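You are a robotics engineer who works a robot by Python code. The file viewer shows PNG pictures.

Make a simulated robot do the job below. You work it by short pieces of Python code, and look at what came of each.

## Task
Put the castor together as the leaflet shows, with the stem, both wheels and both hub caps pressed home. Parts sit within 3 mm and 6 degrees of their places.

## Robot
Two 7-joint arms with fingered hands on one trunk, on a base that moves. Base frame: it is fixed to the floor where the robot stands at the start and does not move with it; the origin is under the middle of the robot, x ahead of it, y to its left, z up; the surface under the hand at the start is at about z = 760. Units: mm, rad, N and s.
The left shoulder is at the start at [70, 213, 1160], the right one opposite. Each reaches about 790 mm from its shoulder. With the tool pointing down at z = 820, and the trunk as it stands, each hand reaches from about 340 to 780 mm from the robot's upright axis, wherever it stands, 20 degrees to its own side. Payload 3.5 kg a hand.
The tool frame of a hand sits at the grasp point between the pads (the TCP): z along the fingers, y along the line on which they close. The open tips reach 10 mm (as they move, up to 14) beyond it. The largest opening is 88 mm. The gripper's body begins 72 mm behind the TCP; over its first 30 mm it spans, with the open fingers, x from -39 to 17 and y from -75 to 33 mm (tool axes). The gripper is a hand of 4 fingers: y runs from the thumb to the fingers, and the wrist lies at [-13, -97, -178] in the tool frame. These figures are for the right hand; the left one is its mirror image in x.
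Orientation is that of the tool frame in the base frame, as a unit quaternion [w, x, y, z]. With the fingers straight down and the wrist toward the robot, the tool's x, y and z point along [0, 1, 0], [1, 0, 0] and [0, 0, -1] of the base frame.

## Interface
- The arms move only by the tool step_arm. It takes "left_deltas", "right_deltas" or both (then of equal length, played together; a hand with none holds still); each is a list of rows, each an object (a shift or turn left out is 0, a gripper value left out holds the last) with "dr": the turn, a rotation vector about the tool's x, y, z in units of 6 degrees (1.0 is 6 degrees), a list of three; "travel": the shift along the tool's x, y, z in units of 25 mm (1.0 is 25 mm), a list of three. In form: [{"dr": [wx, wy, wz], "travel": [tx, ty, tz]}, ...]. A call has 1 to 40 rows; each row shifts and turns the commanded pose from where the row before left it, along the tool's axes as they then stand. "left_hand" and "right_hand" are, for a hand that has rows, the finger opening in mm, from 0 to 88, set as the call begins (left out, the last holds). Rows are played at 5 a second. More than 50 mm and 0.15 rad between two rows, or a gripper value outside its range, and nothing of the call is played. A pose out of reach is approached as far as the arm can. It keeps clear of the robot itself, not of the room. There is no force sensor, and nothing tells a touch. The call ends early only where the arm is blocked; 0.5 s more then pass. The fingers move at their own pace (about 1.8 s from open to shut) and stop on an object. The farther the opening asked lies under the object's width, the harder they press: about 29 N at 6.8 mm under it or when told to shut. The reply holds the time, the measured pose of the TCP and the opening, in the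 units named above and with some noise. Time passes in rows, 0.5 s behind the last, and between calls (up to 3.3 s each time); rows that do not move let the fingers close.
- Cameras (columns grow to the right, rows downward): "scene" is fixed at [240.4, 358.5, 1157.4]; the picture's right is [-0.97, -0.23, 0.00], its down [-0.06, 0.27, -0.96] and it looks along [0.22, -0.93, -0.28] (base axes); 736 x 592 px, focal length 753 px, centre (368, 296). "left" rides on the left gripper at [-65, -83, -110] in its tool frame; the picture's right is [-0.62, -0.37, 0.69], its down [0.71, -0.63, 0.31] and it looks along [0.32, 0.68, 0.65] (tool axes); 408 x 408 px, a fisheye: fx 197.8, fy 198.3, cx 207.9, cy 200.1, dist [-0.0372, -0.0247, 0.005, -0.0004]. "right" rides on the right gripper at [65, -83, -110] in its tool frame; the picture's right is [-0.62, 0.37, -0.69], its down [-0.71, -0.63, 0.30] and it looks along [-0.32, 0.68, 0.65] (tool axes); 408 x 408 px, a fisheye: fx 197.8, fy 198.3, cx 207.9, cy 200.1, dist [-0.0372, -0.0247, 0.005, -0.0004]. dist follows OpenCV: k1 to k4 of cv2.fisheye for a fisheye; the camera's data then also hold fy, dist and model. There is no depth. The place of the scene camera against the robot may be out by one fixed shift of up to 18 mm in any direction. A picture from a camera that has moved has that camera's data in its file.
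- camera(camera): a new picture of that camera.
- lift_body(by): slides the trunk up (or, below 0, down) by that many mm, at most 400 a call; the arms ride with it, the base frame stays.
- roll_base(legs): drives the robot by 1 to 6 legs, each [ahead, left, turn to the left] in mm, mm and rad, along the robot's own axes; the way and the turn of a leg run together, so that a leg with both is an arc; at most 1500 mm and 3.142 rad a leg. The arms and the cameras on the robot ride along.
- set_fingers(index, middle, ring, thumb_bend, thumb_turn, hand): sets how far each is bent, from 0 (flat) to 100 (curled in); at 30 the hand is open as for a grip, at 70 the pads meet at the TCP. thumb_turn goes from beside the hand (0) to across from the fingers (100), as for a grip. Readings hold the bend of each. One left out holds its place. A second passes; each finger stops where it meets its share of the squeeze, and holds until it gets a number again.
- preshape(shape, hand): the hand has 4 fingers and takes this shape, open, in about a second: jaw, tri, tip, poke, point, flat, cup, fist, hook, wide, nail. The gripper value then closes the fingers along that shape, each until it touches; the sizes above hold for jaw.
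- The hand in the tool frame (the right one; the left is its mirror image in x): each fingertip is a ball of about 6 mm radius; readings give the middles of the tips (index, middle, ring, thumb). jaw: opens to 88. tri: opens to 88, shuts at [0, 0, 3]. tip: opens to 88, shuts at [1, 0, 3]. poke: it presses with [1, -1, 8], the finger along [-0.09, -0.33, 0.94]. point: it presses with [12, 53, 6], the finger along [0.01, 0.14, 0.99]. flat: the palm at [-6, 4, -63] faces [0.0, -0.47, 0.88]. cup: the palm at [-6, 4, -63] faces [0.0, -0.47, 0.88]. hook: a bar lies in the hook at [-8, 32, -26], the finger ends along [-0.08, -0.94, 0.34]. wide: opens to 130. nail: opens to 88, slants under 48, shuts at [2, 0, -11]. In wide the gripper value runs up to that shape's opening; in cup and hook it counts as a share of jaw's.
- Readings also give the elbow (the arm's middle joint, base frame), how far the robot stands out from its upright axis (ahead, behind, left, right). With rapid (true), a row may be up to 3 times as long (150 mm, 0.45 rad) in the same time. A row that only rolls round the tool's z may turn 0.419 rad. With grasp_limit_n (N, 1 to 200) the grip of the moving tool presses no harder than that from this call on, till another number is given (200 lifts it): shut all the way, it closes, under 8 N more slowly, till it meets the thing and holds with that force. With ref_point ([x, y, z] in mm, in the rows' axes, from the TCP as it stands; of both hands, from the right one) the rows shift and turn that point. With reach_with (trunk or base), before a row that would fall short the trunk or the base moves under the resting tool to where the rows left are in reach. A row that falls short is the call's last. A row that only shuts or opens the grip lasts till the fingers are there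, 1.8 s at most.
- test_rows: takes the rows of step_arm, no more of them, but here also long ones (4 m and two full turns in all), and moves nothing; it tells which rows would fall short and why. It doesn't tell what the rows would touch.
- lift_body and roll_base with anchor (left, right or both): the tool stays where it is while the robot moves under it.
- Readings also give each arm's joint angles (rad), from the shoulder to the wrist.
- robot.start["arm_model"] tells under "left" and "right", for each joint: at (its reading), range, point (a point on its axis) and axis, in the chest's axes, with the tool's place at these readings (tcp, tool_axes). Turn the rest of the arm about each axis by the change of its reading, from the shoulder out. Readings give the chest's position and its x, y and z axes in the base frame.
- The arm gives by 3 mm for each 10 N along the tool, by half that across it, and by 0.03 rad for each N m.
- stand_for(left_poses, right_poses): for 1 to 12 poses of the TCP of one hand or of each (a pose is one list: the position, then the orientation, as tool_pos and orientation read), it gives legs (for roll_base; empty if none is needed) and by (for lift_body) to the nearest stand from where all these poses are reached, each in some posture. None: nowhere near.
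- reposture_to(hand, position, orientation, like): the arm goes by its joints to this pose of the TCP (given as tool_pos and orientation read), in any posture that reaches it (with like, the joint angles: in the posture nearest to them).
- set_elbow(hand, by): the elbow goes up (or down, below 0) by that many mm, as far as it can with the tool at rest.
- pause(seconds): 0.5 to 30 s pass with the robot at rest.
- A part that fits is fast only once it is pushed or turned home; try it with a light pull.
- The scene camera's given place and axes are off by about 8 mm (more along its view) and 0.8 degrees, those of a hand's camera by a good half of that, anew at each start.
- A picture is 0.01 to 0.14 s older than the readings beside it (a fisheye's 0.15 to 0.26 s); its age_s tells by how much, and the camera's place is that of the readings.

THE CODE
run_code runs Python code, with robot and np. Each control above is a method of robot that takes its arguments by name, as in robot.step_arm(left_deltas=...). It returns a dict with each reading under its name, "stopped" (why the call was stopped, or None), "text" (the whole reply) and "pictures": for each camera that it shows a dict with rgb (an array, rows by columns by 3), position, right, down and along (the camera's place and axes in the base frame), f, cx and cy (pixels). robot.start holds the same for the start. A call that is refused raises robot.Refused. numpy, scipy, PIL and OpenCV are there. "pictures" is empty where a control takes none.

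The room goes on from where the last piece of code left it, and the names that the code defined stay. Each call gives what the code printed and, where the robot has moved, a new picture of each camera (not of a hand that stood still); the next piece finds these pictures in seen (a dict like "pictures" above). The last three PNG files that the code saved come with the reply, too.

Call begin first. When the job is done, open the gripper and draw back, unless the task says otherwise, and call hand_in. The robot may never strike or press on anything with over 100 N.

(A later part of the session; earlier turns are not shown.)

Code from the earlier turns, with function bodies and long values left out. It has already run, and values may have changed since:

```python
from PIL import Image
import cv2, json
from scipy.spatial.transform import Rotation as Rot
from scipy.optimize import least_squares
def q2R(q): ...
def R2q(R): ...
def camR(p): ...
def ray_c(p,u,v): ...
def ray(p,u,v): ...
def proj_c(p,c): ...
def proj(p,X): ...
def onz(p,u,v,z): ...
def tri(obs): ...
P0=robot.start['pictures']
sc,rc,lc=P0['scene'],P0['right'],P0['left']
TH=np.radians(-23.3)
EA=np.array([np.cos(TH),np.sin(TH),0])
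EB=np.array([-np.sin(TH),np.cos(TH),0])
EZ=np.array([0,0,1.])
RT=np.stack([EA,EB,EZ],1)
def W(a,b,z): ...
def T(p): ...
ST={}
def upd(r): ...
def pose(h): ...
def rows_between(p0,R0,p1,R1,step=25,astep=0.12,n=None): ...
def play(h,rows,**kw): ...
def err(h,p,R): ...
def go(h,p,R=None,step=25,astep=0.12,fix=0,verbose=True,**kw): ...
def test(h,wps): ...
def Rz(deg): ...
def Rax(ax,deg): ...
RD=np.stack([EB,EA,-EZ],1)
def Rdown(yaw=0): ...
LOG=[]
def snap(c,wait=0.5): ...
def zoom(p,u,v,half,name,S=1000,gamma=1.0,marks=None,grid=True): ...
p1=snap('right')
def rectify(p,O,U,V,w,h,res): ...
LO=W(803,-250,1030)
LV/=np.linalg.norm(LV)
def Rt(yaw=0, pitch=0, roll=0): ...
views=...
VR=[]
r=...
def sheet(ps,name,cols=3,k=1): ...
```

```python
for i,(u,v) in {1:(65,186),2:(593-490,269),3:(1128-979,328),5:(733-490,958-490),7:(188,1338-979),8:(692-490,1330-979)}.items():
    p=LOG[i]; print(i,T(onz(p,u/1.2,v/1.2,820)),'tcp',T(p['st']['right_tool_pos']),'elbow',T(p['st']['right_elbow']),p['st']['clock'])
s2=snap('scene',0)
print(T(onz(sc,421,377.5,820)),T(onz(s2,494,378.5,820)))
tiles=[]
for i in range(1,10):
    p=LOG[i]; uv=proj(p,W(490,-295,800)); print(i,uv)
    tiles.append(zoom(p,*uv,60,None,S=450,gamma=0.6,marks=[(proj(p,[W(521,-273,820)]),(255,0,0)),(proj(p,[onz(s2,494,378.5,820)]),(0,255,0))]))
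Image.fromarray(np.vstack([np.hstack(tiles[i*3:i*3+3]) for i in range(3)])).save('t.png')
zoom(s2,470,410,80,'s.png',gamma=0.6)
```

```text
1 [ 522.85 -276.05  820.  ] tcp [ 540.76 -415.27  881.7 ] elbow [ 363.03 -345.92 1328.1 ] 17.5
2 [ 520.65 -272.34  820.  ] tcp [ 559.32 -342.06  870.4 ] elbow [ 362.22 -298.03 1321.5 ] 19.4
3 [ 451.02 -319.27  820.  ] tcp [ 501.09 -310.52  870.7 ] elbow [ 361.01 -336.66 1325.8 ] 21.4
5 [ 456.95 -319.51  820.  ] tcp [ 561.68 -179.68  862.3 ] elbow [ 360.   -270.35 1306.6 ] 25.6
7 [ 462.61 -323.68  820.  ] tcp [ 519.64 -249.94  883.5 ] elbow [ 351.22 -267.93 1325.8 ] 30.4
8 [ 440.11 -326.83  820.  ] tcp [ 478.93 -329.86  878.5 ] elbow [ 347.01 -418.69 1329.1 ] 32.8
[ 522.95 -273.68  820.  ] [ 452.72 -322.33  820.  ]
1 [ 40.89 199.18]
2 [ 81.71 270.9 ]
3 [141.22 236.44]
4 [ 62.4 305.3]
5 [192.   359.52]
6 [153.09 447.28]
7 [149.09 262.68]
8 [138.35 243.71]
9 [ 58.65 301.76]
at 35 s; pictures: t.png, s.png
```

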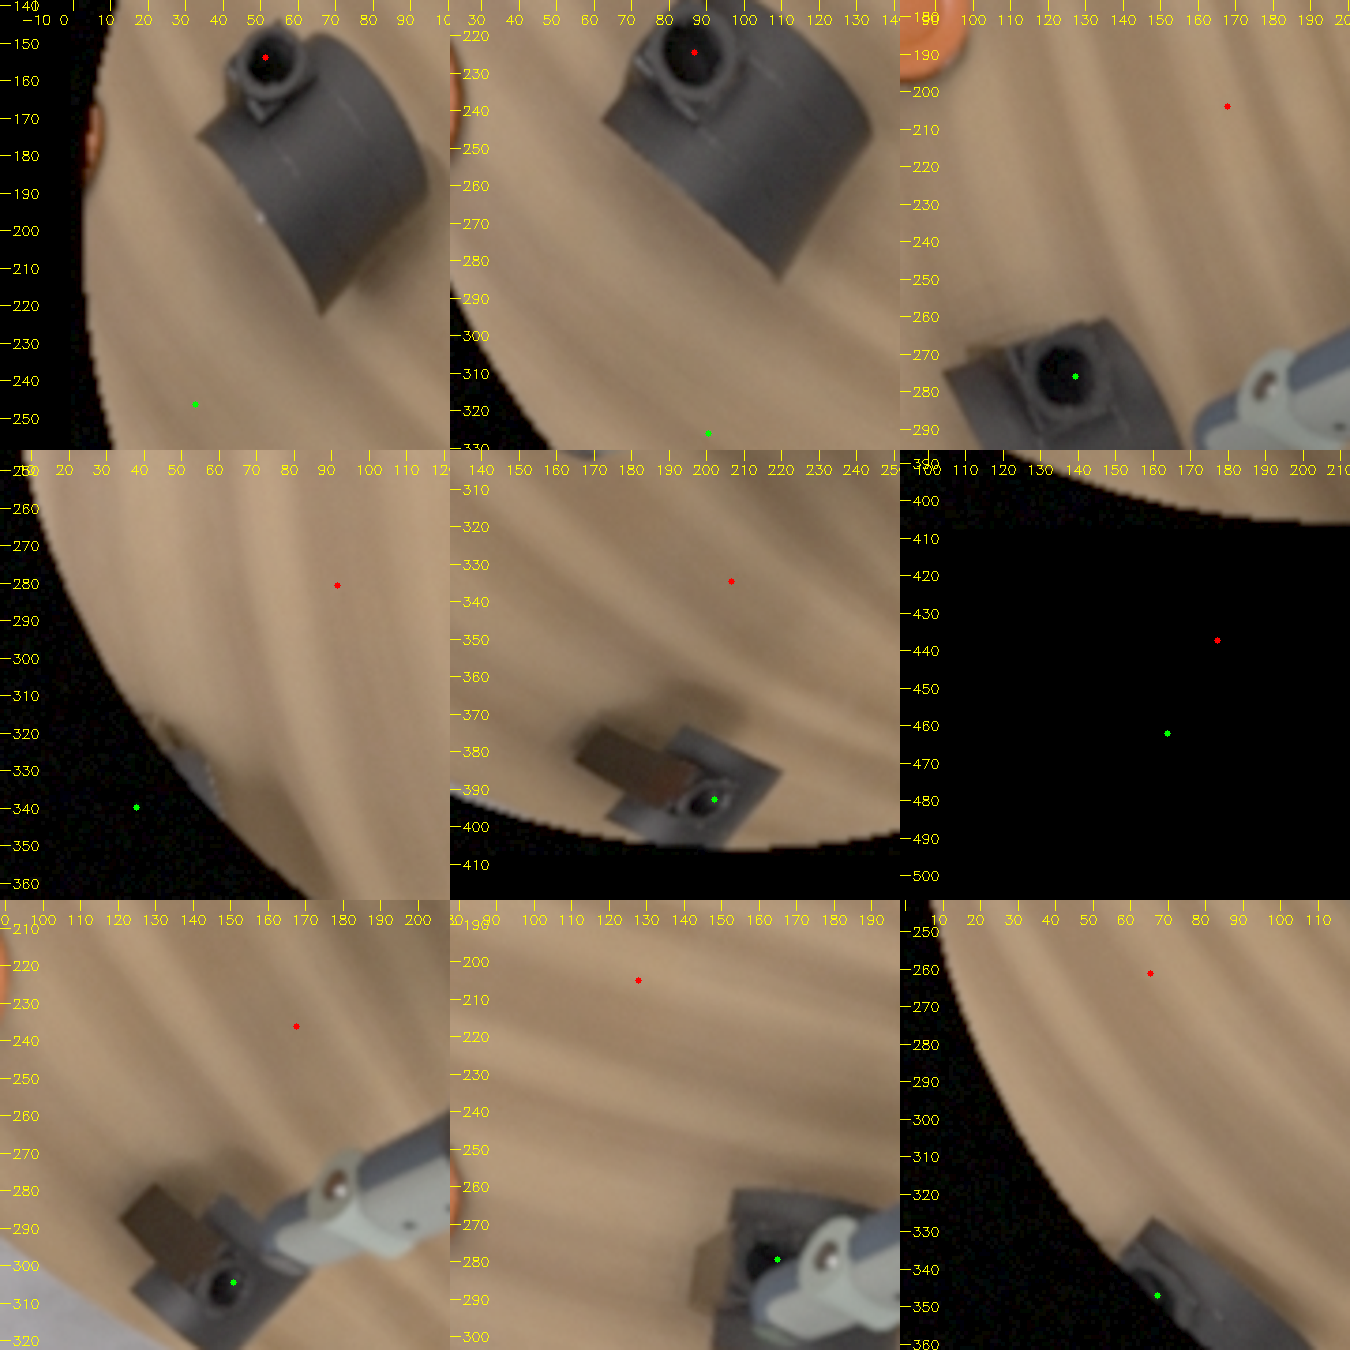

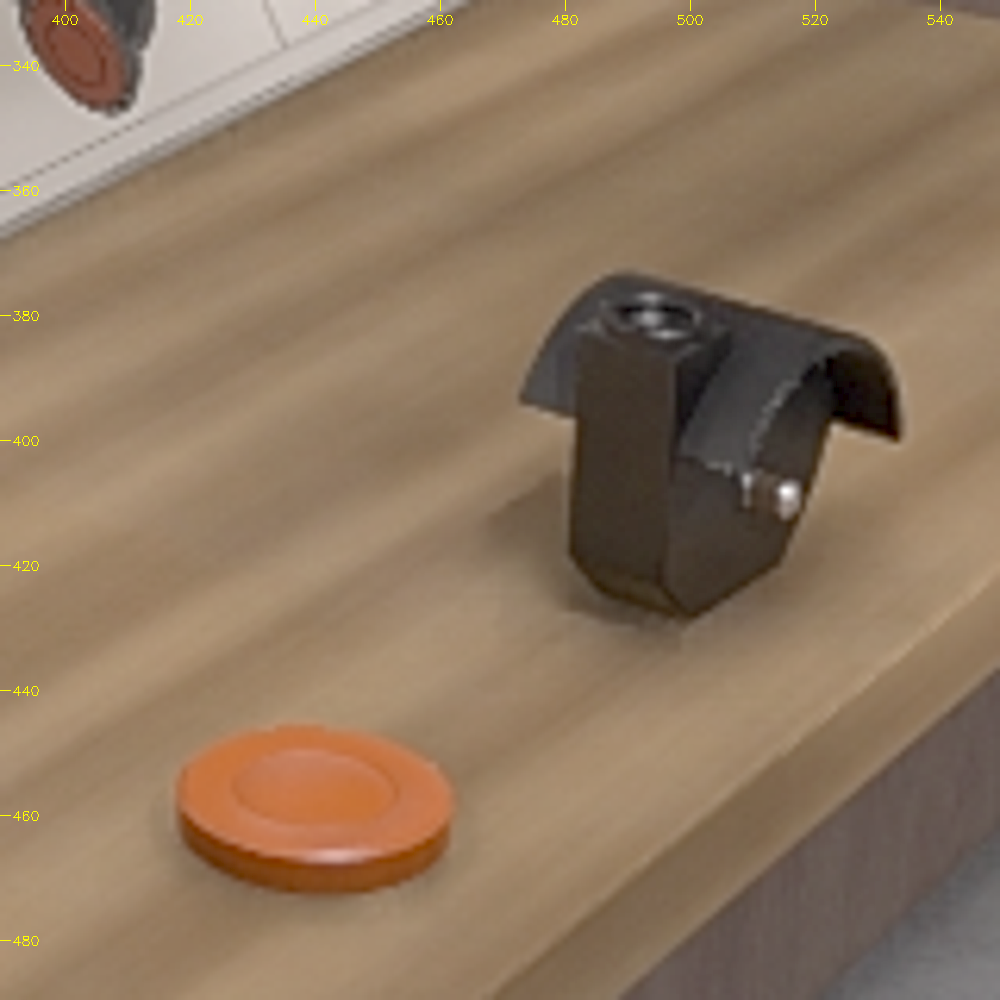

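```python
go('right',W(450,-560,980),RD)
views=[(W(600,80,900),Rt(0)),(W(560,20,880),Rt(0)),(W(540,-20,880),Rt(-30)),(W(600,-100,880),Rt(-20)),(W(560,-160,890),Rt(-45)),(W(520,-130,890),Rt(-10,-15,15)),(W(560,-240,920),Rt(-40,20)),(W(540,-300,920),Rt(-20,0,-15)),(W(680,60,880),Rt(-30,10))]
print(test('left',views[:5]))
VL=[]
for p,R in views:
    r=go('left',p,R)
    if r.get('stopped'): break
    VL.append(snap('left'))
sheet(VL,'vl.png',3,1.2)
```

```text
right at T [ 449.13 -559.48  975.1 ] err [ 0.87 -0.52  4.9 ] [-0.03  0.25 -0.3 ] w 87.6
every row is in reach
left fingertips at the last pose, as now bent (base frame): [[462.0, -415.0, 890.0], [475.0, -411.0, 889.0], [488.0, -406.0, 892.0], [430.0, -321.0, 891.0]]
left at T [597.69  79.28 901.9 ] err [ 2.31  0.72 -1.9 ] [-0.19 -0.13  0.37] w 87.5
left at T [562.64  19.33 880.8 ] err [-2.64  0.67 -0.8 ] [-0.19 -0.13 -0.2 ] w 87.5
left at T [538.63 -19.22 880.4 ] err [ 1.37 -0.78 -0.4 ] [ 0.18  0.54 -0.02] w 87.5
left at T [599.33 -99.99 881.4 ] err [ 0.67 -0.01 -1.4 ] [ 0.2  -0.17  0.03] w 87.5
left at T [ 558.89 -158.78  888.8 ] err [ 1.11 -1.22  1.2 ] [ 0.2   0.16 -0.09] w 87.5
left at T [ 522.35 -130.32  890.2 ] err [-2.35  0.32 -0.2 ] [ 0.09 -0.03 -0.56] w 87.5
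left at T [ 556.47 -238.87  919.6 ] err [ 3.53 -1.13  0.4 ] [-0.19 -0.22  0.43] w 87.5
left at T [ 542.47 -300.43  919.2 ] err [-2.47  0.43  0.8 ] [-0.03  0.07 -0.28] w 87.5
left at T [677.13  60.14 881.5 ] err [ 2.87 -0.14 -1.5 ] [ 0.16 -0.   -0.05] w 87.5
at 61 s; pictures: scene, right, left, vl.png
```

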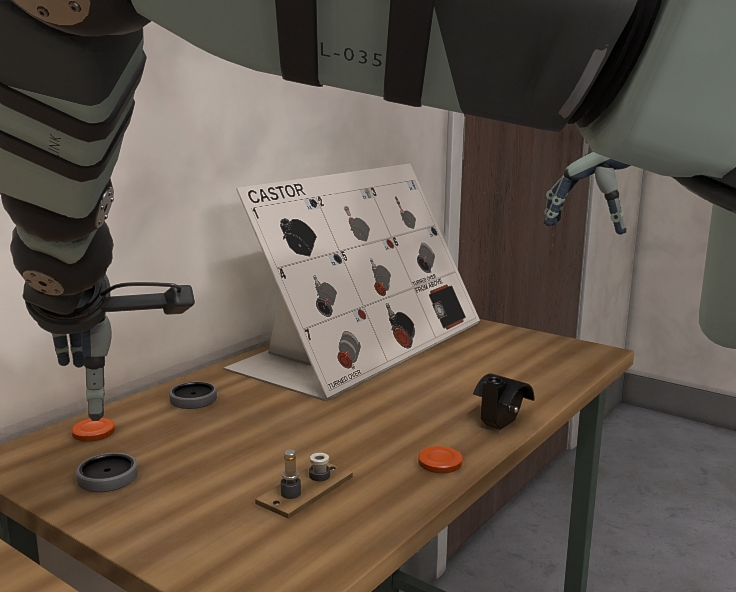

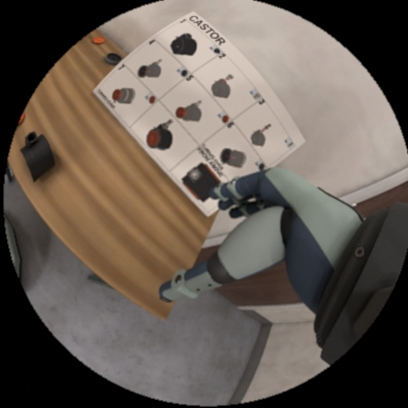

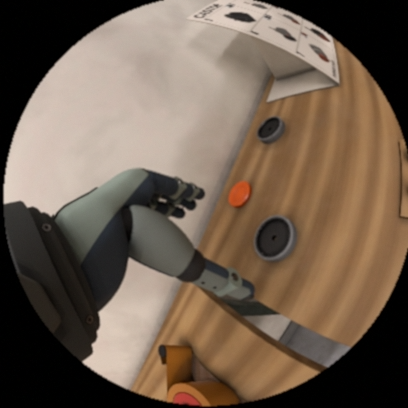

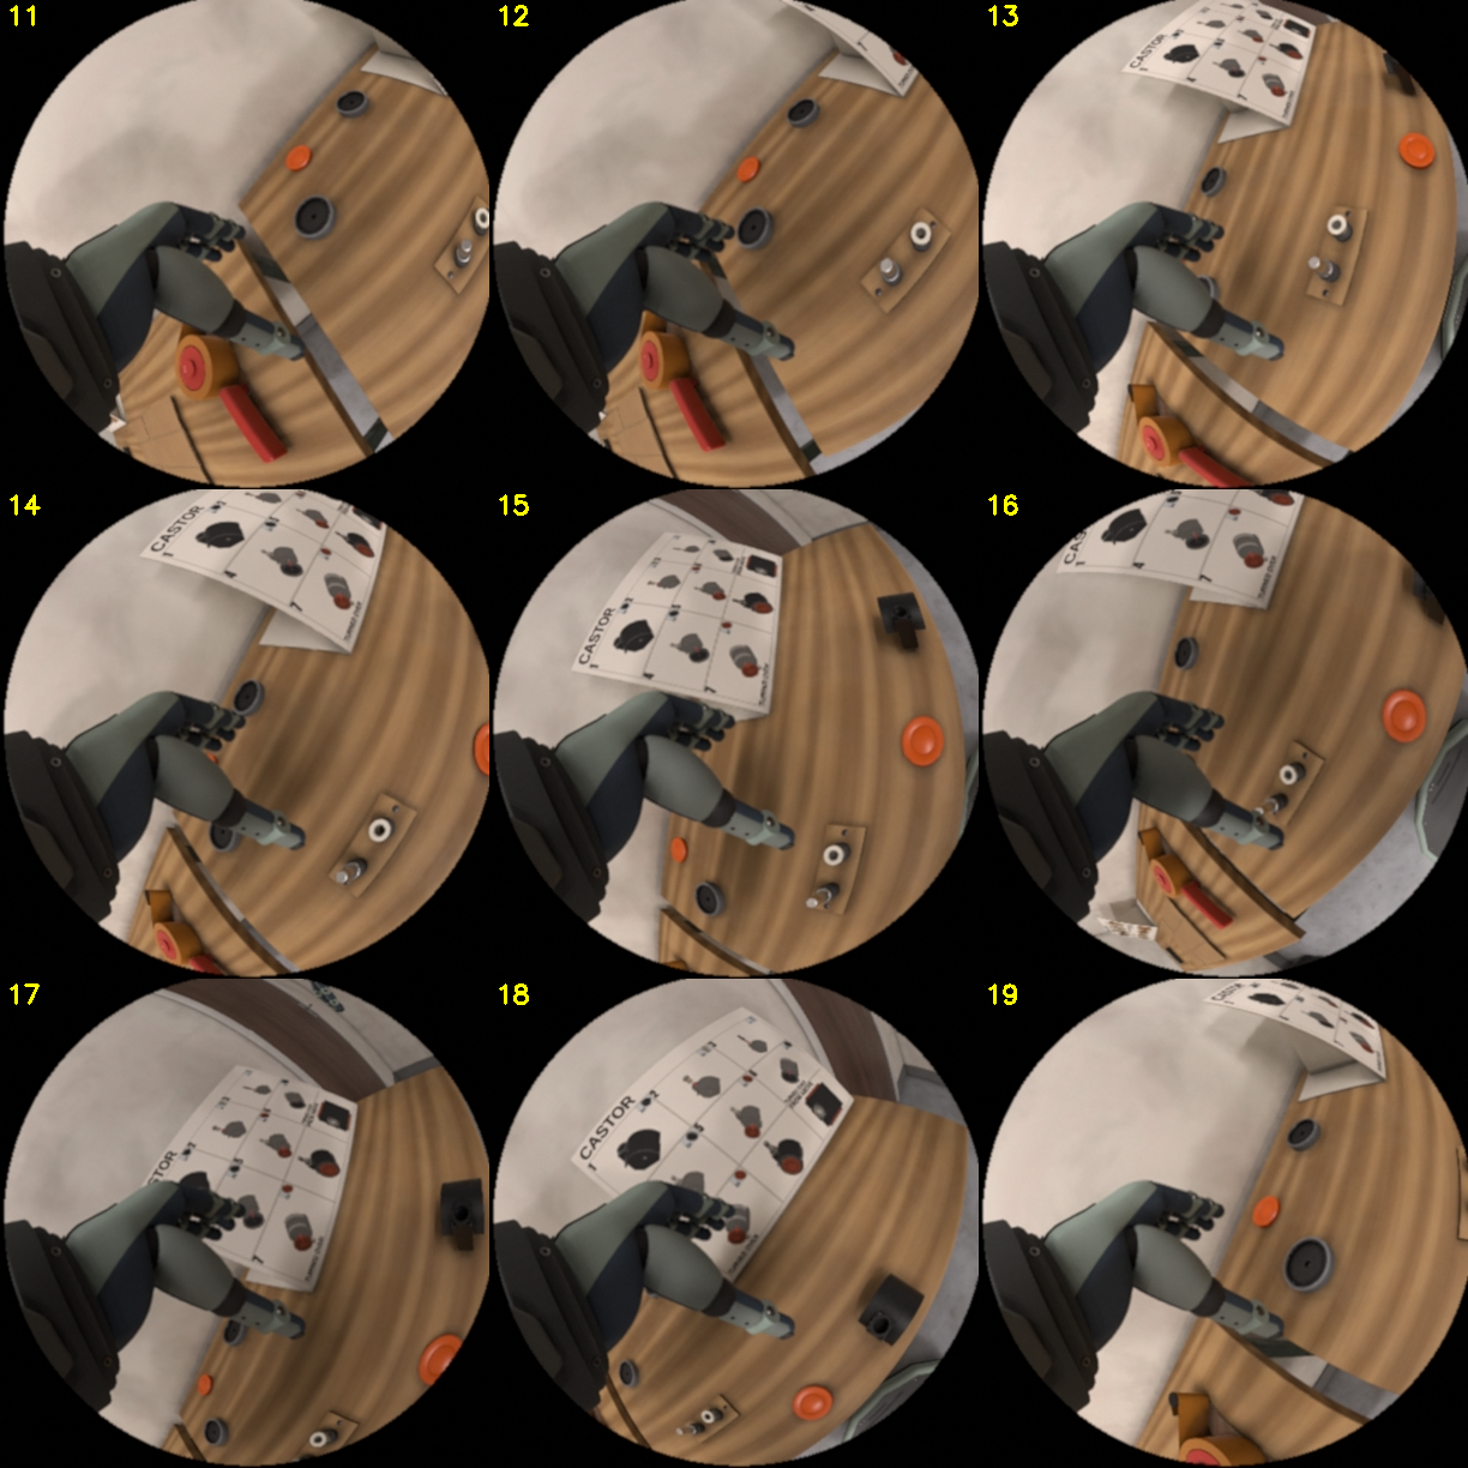

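```python
CAL={'left':np.zeros(6),'right':np.zeros(6),'scene':np.zeros(6)}
def cal(p,c=None):
    c=CAL[p['cam']] if c is None else c
    R=camR(p); q=dict(p); q['position']=np.array(p['position'],float)+R@c[:3]
    R2=R@Rot.from_rotvec(c[3:]/1000).as_matrix(); q['right'],q['down'],q['along']=R2.T; return q
hm=np.zeros((408,408),np.uint8)
cv2.fillPoly(hm,[np.array([[200,185],[240,168],[275,160],[310,175],[360,205],[408,195],[408,408],[310,380],[305,320],[280,280],[235,288],[190,305],[160,308],[152,285],[205,255],[225,225],[205,208]])],1)
yy,xx=np.mgrid[:408,:408]; out=np.hypot(xx-207.9,yy-200.1)>198
MASK={'right':(hm>0)|out,'left':(hm[:,::-1]>0)|out}
def rect2(p,C,U,V,half,res,ch=None):
    g=np.arange(-half,half+1e-6,res); xs,ys=np.meshgrid(g,g)
    X=C+xs[...,None]*U+ys[...,None]*V
    uv=proj(p,X.reshape(-1,3)).reshape(*xs.shape,2).astype(np.float32)
    im=cv2.remap(p['rgb'].astype(np.float32),uv[...,0],uv[...,1],cv2.INTER_CUBIC)
    m=MASK.get(p['cam'],np.zeros(p['rgb'].shape[:2],bool)).astype(np.float32)
    bad=cv2.remap(m,uv[...,0],uv[...,1],cv2.INTER_NEAREST,borderValue=1)>0
    return im,bad,uv
for k in P0: P0[k]['cam']=k
PICS=[LOG[0]]+VR+VL+[s2]
# leaflet features in a reference rectification
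ref=LOG[8]
LU=-EB
Image.fromarray(rectify(ref,LO,LU,LV,440,320,0.4)).save('leaf2.png')
Image.fromarray(rectify(LOG[2],LO,LU,LV,300,320,0.3)).save('leaf3.png')
```

```text
at 61 s; pictures: leaf2.png, leaf3.png
```

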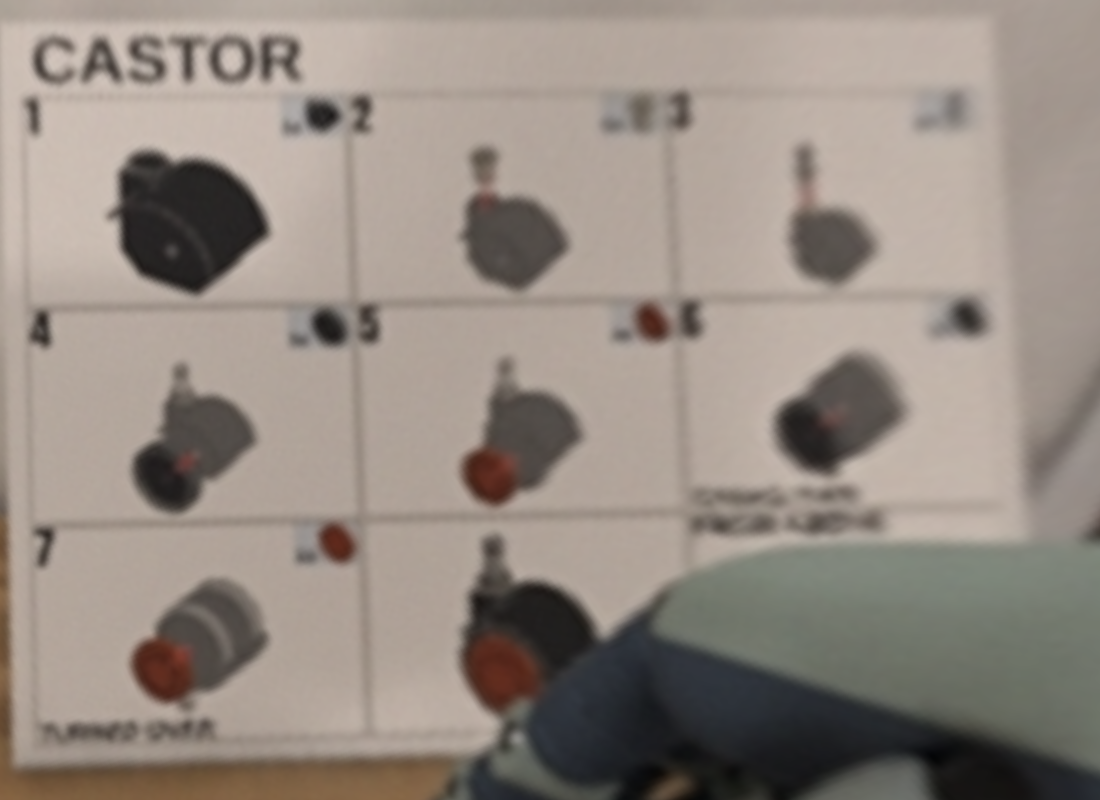

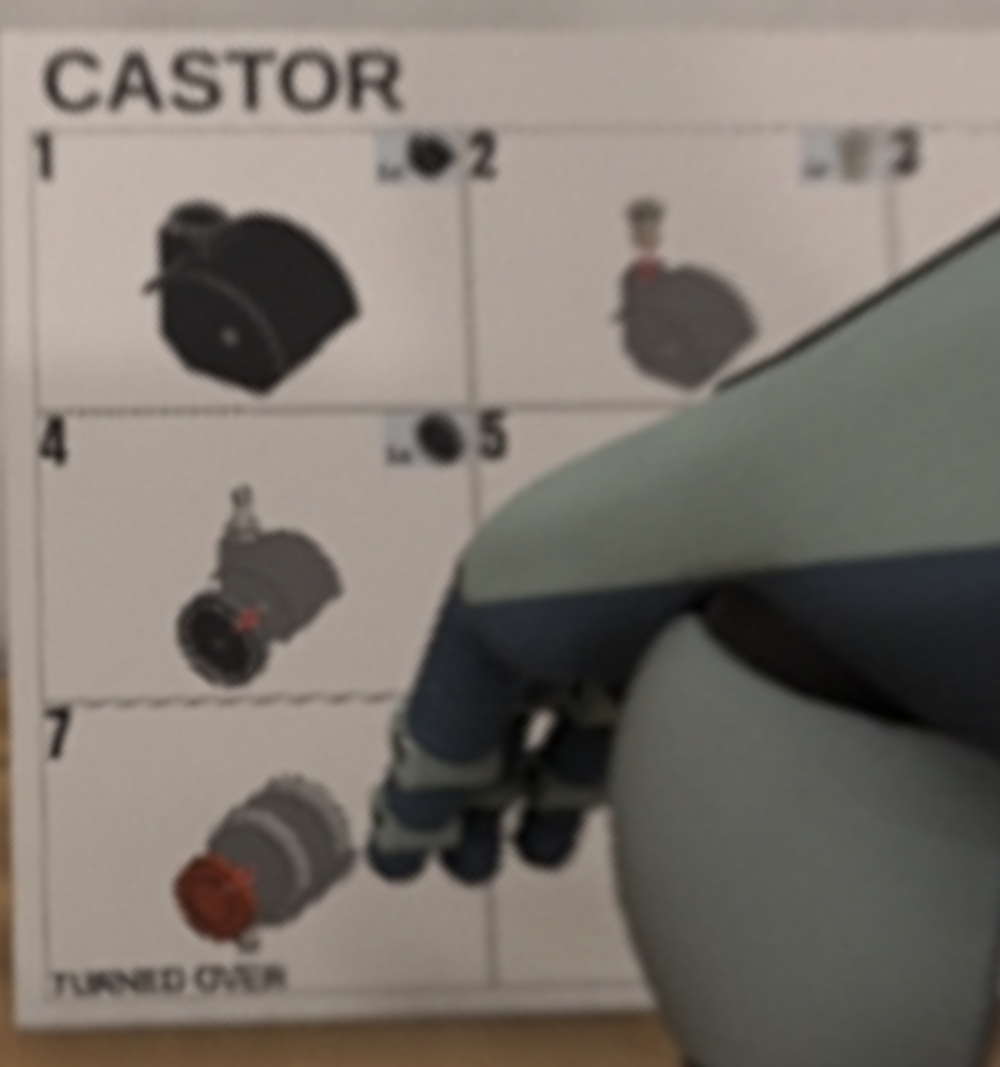

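```python
feat=[((90,60),20),((250,62),22),((190,222),36),((330,115),18),((520,238),28),((650,112),18),((830,240),26),((340,327),18),((195,455),32),((660,320),18),((520,445),30),((840,412),32),((325,543),16),((200,640),34),((130,730),20),((790,508),20),((45,545),12),((40,328),12)]
PTS={f'L{i}':LO+LU*u*0.4+LV*v*0.4 for i,((u,v),h) in enumerate(feat)}
LN=np.cross(LU,LV)
def subpix(res):
    _,mx,_,(x,y)=cv2.minMaxLoc(res)
    if x in(0,res.shape[1]-1) or y in(0,res.shape[0]-1): return None
    dx=0.5*(res[y,x-1]-res[y,x+1])/(res[y,x-1]-2*res[y,x]+res[y,x+1]); dy=0.5*(res[y-1,x]-res[y+1,x])/(res[y-1,x]-2*res[y,x]+res[y+1,x])
    return x+dx,y+dy,mx
def match_leaf(srch):
    obs=[]
    for i,((u,v),h) in enumerate(feat):
        n=f'L{i}'; C=PTS[n]
        t,bad,_=rect2(cal(ref),C,LU,LV,h,0.5); t=t.mean(2)
        for p in PICS:
            q=cal(p); d=C-q['position']
            if abs(d@LN)/np.linalg.norm(d)<0.35: continue
            im,bad,uv=rect2(q,C,LU,LV,h+srch,0.5)
            if bad.any(): continue
            s=subpix(cv2.matchTemplate(im.mean(2),t,cv2.TM_CCOEFF_NORMED))
            if s is None or s[2]<0.85: continue
            X=C+LU*(s[0]*0.5-srch)+LV*(s[1]*0.5-srch)
            obs.append((p,n,proj(q,X)))
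    return obs
from scipy import ndimage as ndi
PTS.update({'cap1':np.array([333.2,-372,764.]),'cap2':np.array([735.5,-337,764.]),'sleeve':np.array([448.5,-299,787.]),'wA':np.array([659.5,-248.6,767.]),'wB':np.array([666.6,-453,767.])})
def blob_center(p,n):
    q=cal(p); C=PTS[n]; half=20 if n=='sleeve' else 52
    im,bad,uv=rect2(q,C,EA,EB,half,0.4)
    r_,g_,b_=im[...,0],im[...,1],im[...,2]
    if n.startswith('cap'): f=(r_-g_)/(r_+g_+1); m=f>(np.median(f[:8])+np.percentile(f,95))/2
    elif n=='sleeve': f=b_; m=f>(np.percentile(f,50)*0.5+np.percentile(f,97)*0.5)
    else: f=r_-b_; m=f<np.median(f[:8])*0.5
    m=ndi.binary_fill_holes(m); lab,k=ndi.label(m); c=m.shape[0]//2
    if k==0: return None
    sizes=ndi.sum(m,lab,range(1,k+1)); m=lab==(np.argmax(sizes)+1)
    if (ndi.binary_dilation(m,iterations=6)&bad).any() or m[0].any() or m[-1].any() or m[:,0].any() or m[:,-1].any(): return None
    y,x=ndi.center_of_mass(m); dia=2*np.sqrt(m.sum()/np.pi)*0.4
    lo,hi={'c':(38,54),'s':(15,24),'w':(44,72)}[n[0]]
    if not lo<dia<hi: return None
    return proj(q,C+EA*(x*0.4-half)+EB*(y*0.4-half)),dia
def match_parts():
    obs=[]
    for n in ['cap1','cap2','sleeve','wA','wB']:
        for p in PICS:
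            b=blob_center(p,n)
            if b: obs.append((p,n,b[0]))
    return obs
def bundle(obs):
    names=sorted({o[1] for o in obs}); cams=['left','right','scene']
    x0=np.concatenate([CAL[c] for c in cams]+[PTS[n] for n in names])
    by={}
    for p,n,uv in obs: by.setdefault(p['id'],[p,[],[]]); by[p['id']][1].append(names.index(n)); by[p['id']][2].append(uv)
    def f(x):
        X=x[18:].reshape(-1,3); out=[]
        for p,idx,uv in by.values():
            k=cams.index(p['cam']); out.append((proj(cal(p,x[6*k:6*k+6]),X[idx])-np.array(uv)).ravel())
        out.append(x[:18]/np.array([5,5,5,9,9,9]*2+[15,15,15,15,15,15])*0.3)
        return np.concatenate(out)
    s=least_squares(f,x0,loss='soft_l1',f_scale=0.4)
    for k,c in enumerate(cams): CAL[c]=s.x[6*k:6*k+6].copy()
    for i,n in enumerate(names): PTS[n]=s.x[18+3*i:21+3*i].copy()
    r=s.fun; j=0
    for p,idx,uv in by.values():
        e=r[j:j+2*len(idx)].reshape(-1,2); j+=2*len(idx); print(p['id'],p['cam'],len(idx),'rms %.2f'%np.sqrt((e**2).mean()),e.mean(0),end=' | ')
    print(); print(CAL)
    return s
for it,srch in enumerate([14,5,4]):
    obs=match_leaf(srch)+match_parts(); print(len(obs)); s=bundle(obs)
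    L=np.array([PTS[f'L{i}'] for i in range(len(feat))]); _,_,Vt=np.linalg.svd(L-L.mean(0)); LN=Vt[2]
    LU=LU-LN*(LU@LN); LU/=np.linalg.norm(LU); LV=LV-LN*(LV@LN)-LU*(LV@LU); LV/=np.linalg.norm(LV)
    print('plane res',(L-L.mean(0))@LN)
for n in ['cap1','cap2','sleeve','wA','wB']: print(n,T(PTS[n]))
print(np.sqrt(np.diag(np.linalg.inv(s.jac.T@s.jac))[:18])*0.3)
```

```text
182
1 right 13 rms 0.27 [-0.16 -0.28] | 2 right 8 rms 0.35 [0.22 0.33] | 3 right 5 rms 0.58 [-0.59 -0.14] | 5 right 5 rms 0.36 [0.18 0.38] | 7 right 6 rms 0.56 [-0.41 -0.48] | 9 right 7 rms 0.30 [ 0.37 -0.02] | 13 left 15 rms 0.41 [ 0.19 -0.5 ] | 14 left 10 rms 0.32 [-0.24 -0.01] | 15 left 19 rms 0.46 [-0.48  0.34] | 18 left 14 rms 0.25 [ 0.09 -0.21] | 8 right 17 rms 0.15 [0.03 0.16] | 10 scene 14 rms 0.11 [-0.  0.] | 17 left 13 rms 0.14 [0.1  0.03] | 0 right 7 rms 0.09 [ 0.03 -0.1 ] | 16 left 9 rms 0.29 [0.29 0.18] | 19 left 9 rms 0.16 [-0.03  0.06] | 6 right 4 rms 0.31 [-0.02 -0.14] | 11 left 3 rms 0.16 [ 0.17 -0.02] | 4 right 2 rms 0.25 [-0.1   0.12] | 12 left 2 rms 0.18 [-0.06 -0.14] | 
{'left': array([ 1.89,  3.07, -2.71,  9.57, -2.87,  4.4 ]), 'right': array([ 2.15,  0.75, -0.78, -0.14, -0.43,  5.36]), 'scene': array([  6.56,  10.28, -14.49,  11.74,  -9.16, -12.85])}
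plane res [ 0.01  1.69 -0.26 -0.57 -0.7  -1.29  2.18 -0.4  -0.14 -1.25 -0.68  0.31 -0.4   0.52 -0.05  0.39  0.37  0.25]
198
1 right 14 rms 0.25 [-0.15 -0.25] | 2 right 8 rms 0.35 [0.21 0.33] | 3 right 3 rms 0.73 [-0.82 -0.17] | 5 right 5 rms 0.34 [0.24 0.32] | 7 right 7 rms 0.50 [-0.39 -0.4 ] | 8 right 18 rms 0.15 [0.01 0.17] | 9 right 8 rms 0.31 [ 0.38 -0.04] | 13 left 18 rms 0.40 [ 0.19 -0.48] | 14 left 13 rms 0.30 [-0.21  0.01] | 15 left 19 rms 0.47 [-0.5   0.35] | 18 left 16 rms 0.23 [ 0.08 -0.19] | 19 left 11 rms 0.15 [-0.03  0.06] | 10 scene 14 rms 0.10 [-0.  0.] | 0 right 9 rms 0.07 [ 0.02 -0.07] | 17 left 14 rms 0.13 [0.08 0.04] | 16 left 9 rms 0.28 [0.27 0.18] | 6 right 4 rms 0.30 [-0.04 -0.14] | 11 left 3 rms 0.20 [ 0.25 -0.05] | 12 left 3 rms 0.16 [-0.04 -0.05] | 4 right 2 rms 0.24 [-0.1   0.09] | 
{'left': array([ 1.85,  3.12, -2.76,  9.65, -2.76,  4.34]), 'right': array([ 2.18,  0.64, -0.87, -0.34, -0.27,  4.86]), 'scene': array([  7.37,  10.63, -13.57,  12.1 , -10.  , -11.99])}
plane res [ 0.03  1.32 -0.2  -0.27 -0.65 -1.24  2.53 -0.29 -0.31 -1.29 -0.59 -0.71 -0.32 -0.06  0.4   1.03  0.34  0.27]
200
1 right 14 rms 0.25 [-0.16 -0.24] | 2 right 8 rms 0.37 [0.22 0.37] | 3 right 4 rms 0.64 [-0.58 -0.18] | 5 right 5 rms 0.34 [0.23 0.32] | 7 right 7 rms 0.51 [-0.41 -0.39] | 8 right 19 rms 0.14 [0.   0.16] | 9 right 9 rms 0.31 [ 0.38 -0.04] | 13 left 18 rms 0.41 [ 0.18 -0.49] | 14 left 13 rms 0.30 [-0.22  0.01] | 15 left 19 rms 0.48 [-0.51  0.35] | 18 left 16 rms 0.24 [ 0.08 -0.19] | 19 left 11 rms 0.15 [-0.02  0.06] | 10 scene 14 rms 0.10 [-0.  0.] | 0 right 9 rms 0.08 [ 0.01 -0.08] | 17 left 14 rms 0.13 [0.09 0.05] | 16 left 9 rms 0.28 [0.27 0.17] | 6 right 4 rms 0.32 [-0.08 -0.14] | 11 left 3 rms 0.16 [0.19 0.02] | 4 right 2 rms 0.24 [-0.1   0.09] | 12 left 2 rms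 0.18 [-0.02 -0.13] | 
{'left': array([ 1.87,  3.08, -2.71,  9.56, -2.86,  4.33]), 'right': array([ 2.21,  0.58, -0.86, -0.56, -0.23,  4.74]), 'scene': array([  7.39,  10.67, -13.54,  12.12, -10.05, -11.84])}
plane res [ 0.21  1.09 -0.14 -0.2  -0.69 -1.28  2.32 -0.29 -0.29 -1.41 -0.73 -0.11 -0.38 -0.12  0.38  0.92  0.36  0.36]
cap1 [ 452.55 -208.57  763.14]
cap2 [807.64 -15.21 768.82]
sleeve [528.95 -96.17 785.31]
wA [708.18  35.85 765.17]
wB [ 798.17 -152.77  765.75]
[0.42 0.38 0.27 1.05 1.07 0.49 0.37 0.39 0.26 1.1  0.99 0.56 1.91 2.63 2.17 2.43 1.83 2.25]
at 61 s; pictures: none, as the robot has not moved
```

```python
CAMOFF={'right':np.array([65,-83,-110.]),'left':np.array([-65,-83,-110.])}
def spheres(h,tips=None):
    m=np.array([1 if h=='right' else -1,1,1])
    tips=np.array(ST[h+'_fingertips'],float) if tips is None else tips
    S=[(t,7) for t in tips]
    for x in(5,-10,-26): S+= [(np.array([x,45,-35])*m,16),(np.array([x,25,-70])*m,16)]
    S+=[(np.array([0,-42,-35])*m,13),(np.array([-3,-35,-70])*m,22),(np.array([-12,-20,-90])*m,30),(np.array([-13,-55,-122])*m,52),(np.array([-13,-97,-178])*m,50),(CAMOFF[h]+np.array([4,-8,-8])*m,24)]
    return S
OBS={'body':(W(455,-338,0),42,822),'holder':(W(529,-76,0),40,815),'cap1':(W(452,-208,0),23,768),'wA':(W(708,36,0),27,775),'wB':(W(798,-153,0),27,775),'cap2':(W(808,-15,0),23,768)}
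def clear(h,p,R,skip=()):
    best=(1e9,None)
    for i,(c,r) in enumerate(spheres(h)):
        X=p+R@c; a,b,z=T(X); ds={}
        ds['table']=np.hypot(max(0,398-a),max(0,z-760)) if z>760 or a<398 else z-760
        ds['table2']=np.linalg.norm([max(0,380-a),max(0,115-b),max(0,z-810)])
        ds['wall']=895-a
        dl=(659-a)*0.88+(z-760)*0.47
        ds['leaf']=np.linalg.norm([max(0,dl),max(0,b+250),max(0,z-1030)])
        for n,(c0,r0,zt) in OBS.items(): ds[n]=np.hypot(max(0,np.linalg.norm((X-c0)[:2])-r0),max(0,z-zt))
        for n,d in ds.items():
            if n not in skip and d-r<best[0]: best=(round(float(d-r),1),n,i)
    return best
def pathclear(h,wps,skip=()):
    p0,R0=pose(h); out=[]
    for p,R in wps:
        rv=Rot.from_matrix(R0.T@R).as_rotvec()
        out.append(min(clear(h,p0+(p-p0)*t,R0@Rot.from_rotvec(rv*t).as_matrix(),skip) for t in np.linspace(0,1,15))); p0,R0=p,R
    return out
def camto(h,c,R): return (np.array(c)-R@CAMOFF[h],R)
go('left',W(560,40,960),Rt(-10))
wps=[(W(500,-470,900),Rt(-10,25)),camto('right',W(375,-338,865),Rt(-15,30)),camto('right',W(370,-338,825),Rt(-15,52))]
print([T(w[0]) for w in wps]); print(pathclear('right',wps)); print(test('right',wps))
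```

```text
left at T [564.07  38.01 962.3 ] err [-4.07  1.99 -2.3 ] [ 0.05 -0.1  -0.27] w 87.5
[array([ 500., -470.,  900.]), array([ 480.73, -433.62,  811.24]), array([ 486.26, -436.45,  822.68])]
[(92.7, 'body', 3), (18.8, 'table', 3), (16.2, 'table', 3)]
every row is in reach
right fingertips at the last pose, as now bent (base frame): [[301.0, -609.0, 860.0], [294.0, -621.0, 860.0], [283.0, -630.0, 862.0], [250.0, -574.0, 783.0]]
at 62 s; pictures: scene, left
```

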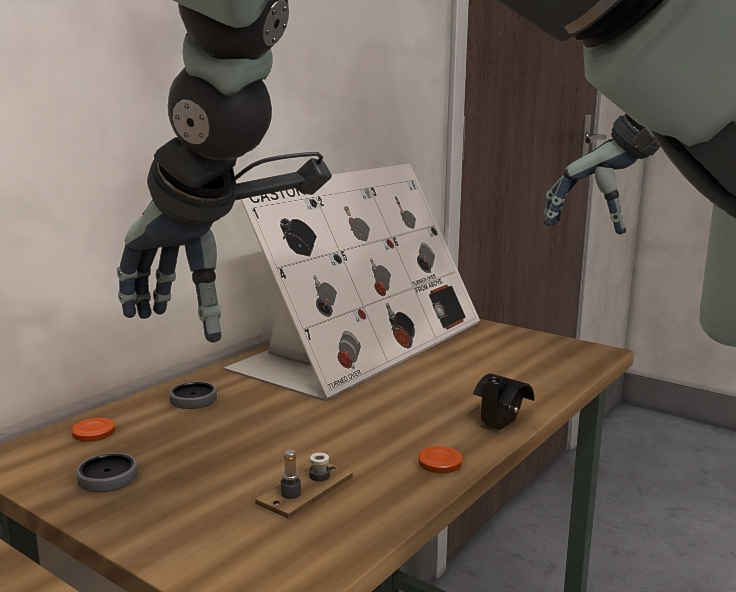

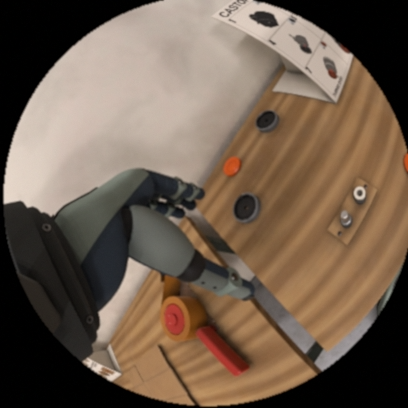

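```python
def view(p,C,half,name=None,S=900,gamma=0.7,up=EZ,marks=None,ticks=True):
    # virtual pinhole view centred on world point C; half = half width in mm at C
    q=cal(p); C=np.array(C,float); d=C-q['position']; D=np.linalg.norm(d); d/=D
    if abs(d@up)>0.97: up=EA
    U=np.cross(d,up); U/=np.linalg.norm(U); V=np.cross(d,U)
    g=(np.arange(S)+0.5)/S*2*half-half; xs,ys=np.meshgrid(g,g)
    uv=proj(q,(C+xs[...,None]*U+ys[...,None]*V).reshape(-1,3)).reshape(S,S,2).astype(np.float32)
    a=cv2.remap(p['rgb'].astype(np.float32),uv[...,0],uv[...,1],cv2.INTER_CUBIC)
    a=np.ascontiguousarray((255*(np.clip(a,0,255)/255)**gamma).astype(np.uint8))
    for pts,col in (marks or []):
        pts=np.atleast_2d(pts); r=pts-q['position']; r=r*(D/(r@d))[:,None]
        for x,y in zip((r@U+half)/2/half*S,(r@V+half)/2/half*S):
            if abs(x)<5000 and abs(y)<5000: cv2.circle(a,(int(x),int(y)),1 if len(pts)>8 else 3,col,-1)
    if ticks:
        cv2.putText(a,'%s %d D=%.0f'%(p['cam'],p.get('id',-1),D),(5,18),0,0.55,(255,255,0),1)
        cv2.line(a,(5,S-8),(5+int(10/2/half*S),S-8),(255,255,0),2)
    p['_v']=(C,U,V,half,S)
    if name: Image.fromarray(a).save(name)
    return a
def vpix(p,x,y):
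    C,U,V,half,S=p['_v']; return proj(cal(p),C+U*(x/S*2*half-half)+V*(y/S*2*half-half))
def grid(tiles,name,cols=2):
    while len(tiles)%cols: tiles=tiles+[tiles[0]*0]
    Image.fromarray(np.vstack([np.hstack(tiles[i:i+cols]) for i in range(0,len(tiles),cols)])).save(name)
go('right',*wps[0],right_hand=30)
go('right',*wps[1],step=15); b1=snap('right')
go('right',*wps[2],step=10,astep=0.06); b2=snap('right')
view(b1,W(455,-338,793),50,'b1.png',gamma=0.5); view(b2,W(455,-338,793),50,'b2.png',gamma=0.5)
```

```text
right at T [ 501.06 -472.    901.1 ] err [-1.06  2.   -1.1 ] [-0.26 -0.19  0.24] w 26.7
right at T [ 480.19 -431.88  809.7 ] err [ 0.54 -1.74  1.54] [-0.12 -0.03  0.04] w 30.2
right at T [ 485.86 -435.43  824.3 ] err [ 0.41 -1.01 -1.62] [-0.09  0.05 -0.05] w 30.2
at 70 s; pictures: scene, right, b1.png, b2.png
```

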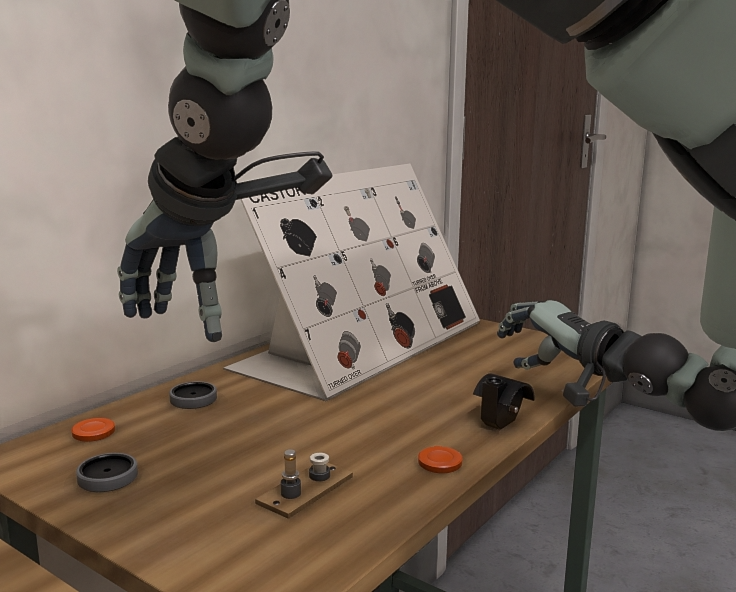

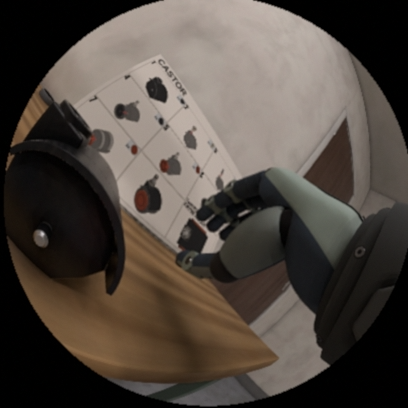

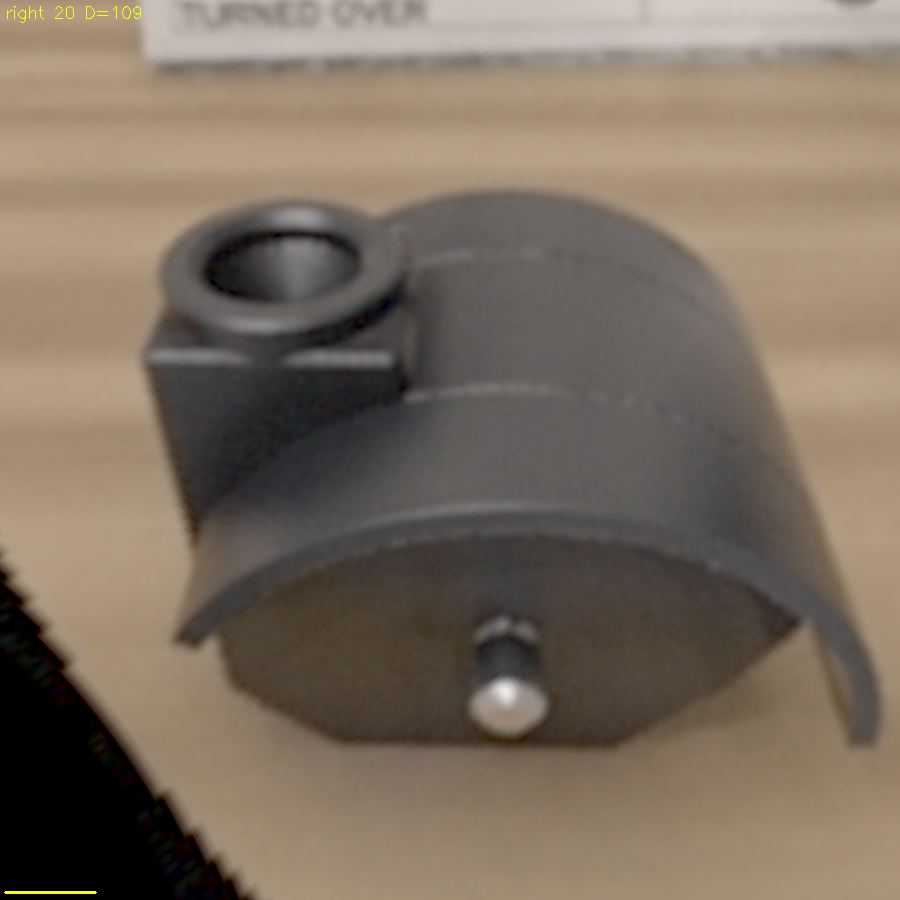

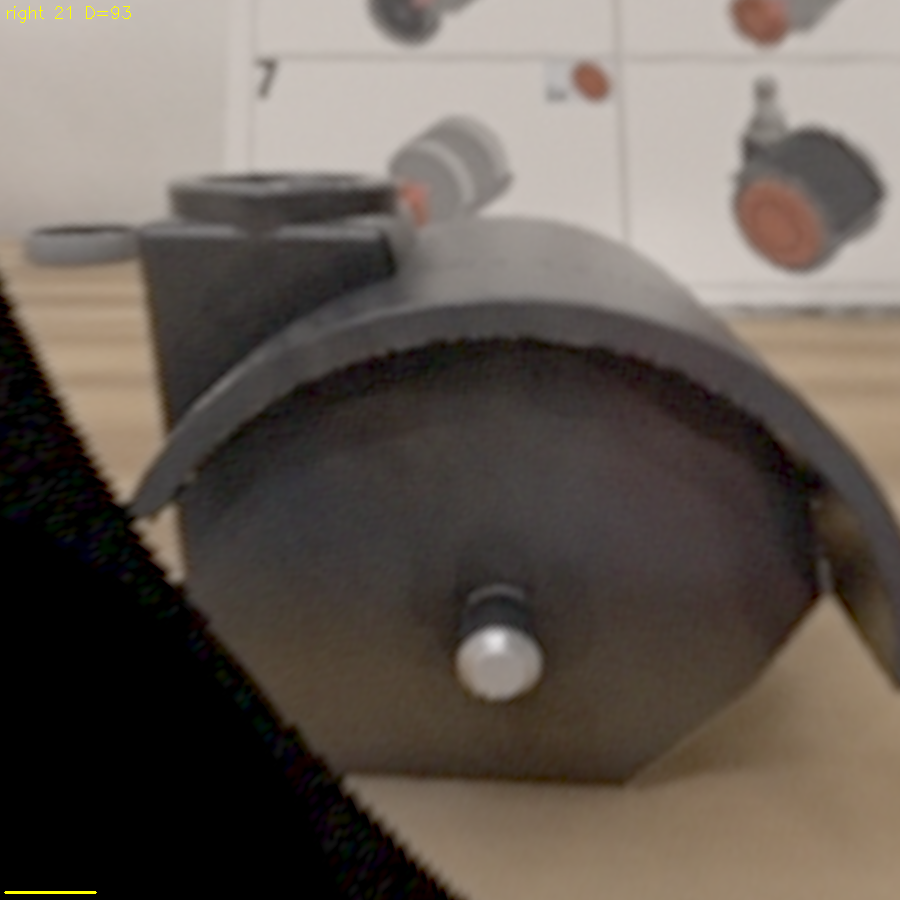

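```python
wps=[camto('right',W(375,-338,900),Rt(-15,30)),camto('right',W(445,-345,915),Rt(0,-5,0)),camto('right',W(420,-270,915),Rt(-20,0,0)),camto('right',W(440,-240,935),Rt(-20,0,0))]
print([T(w[0]) for w in wps]); print(pathclear('right',wps))
wps=[camto('right',W(375,-338,900),Rt(-15,30)),camto('right',W(445,-345,915),Rt(0,5,0))]
go('right',*wps[0],step=15)
go('right',*wps[1],step=15); b3=snap('right')
wps=[(W(540,-410,870),Rt(0,10)),camto('right',W(430,-250,945),Rt(-40,25)),camto('right',W(440,-235,880),Rt(-55,35))]
print([T(w[0]) for w in wps]); print(pathclear('right',wps)); print(test('right',wps))
view(b3,W(455,-338,800),50,'b3.png',gamma=0.5)
```

```text
[array([ 480.73, -433.62,  846.24]), array([ 518.1 , -410.  ,  798.18]), array([ 475.76, -359.47,  805.  ]), array([ 495.76, -329.47,  825.  ])]
[(29.7, 'body', 15), (24.0, 'body', 10), (-7.0, 'body', 3), (-7.0, 'body', 3)]
right at T [ 478.94 -435.8   845.4 ] err [1.8  2.18 0.84] [ 0.21 -0.21  0.24] w 30.2
right at T [ 539.04 -409.26  814.3 ] err [-1.77 -0.74 -1.65] [-0.13  0.32 -0.12] w 30.2
[array([ 540., -410.,  870.]), array([ 481.46, -378.03,  880.38]), array([ 461.94, -379.66,  837.5 ])]
[(32.6, 'body', 10), (39.1, 'body', 3), (-5.6, 'body', 3)]
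right hand would fall short: row 6 (row 6: joint 2, 5 at its end (1 is at the shoulder); short by 26.0 mm and 0.175 rad; the last pose is in reach with the trunk moved by -250.0 mm; with reach_with the robot looks for a place from which the rows are in reach)
right fingertips at the last pose, as now bent (base frame): [[283.0, -548.0, 846.0], [269.0, -551.0, 846.0], [255.0, -553.0, 849.0], [271.0, -514.0, 822.0]]
at 73 s; pictures: scene, right, b3.png
```

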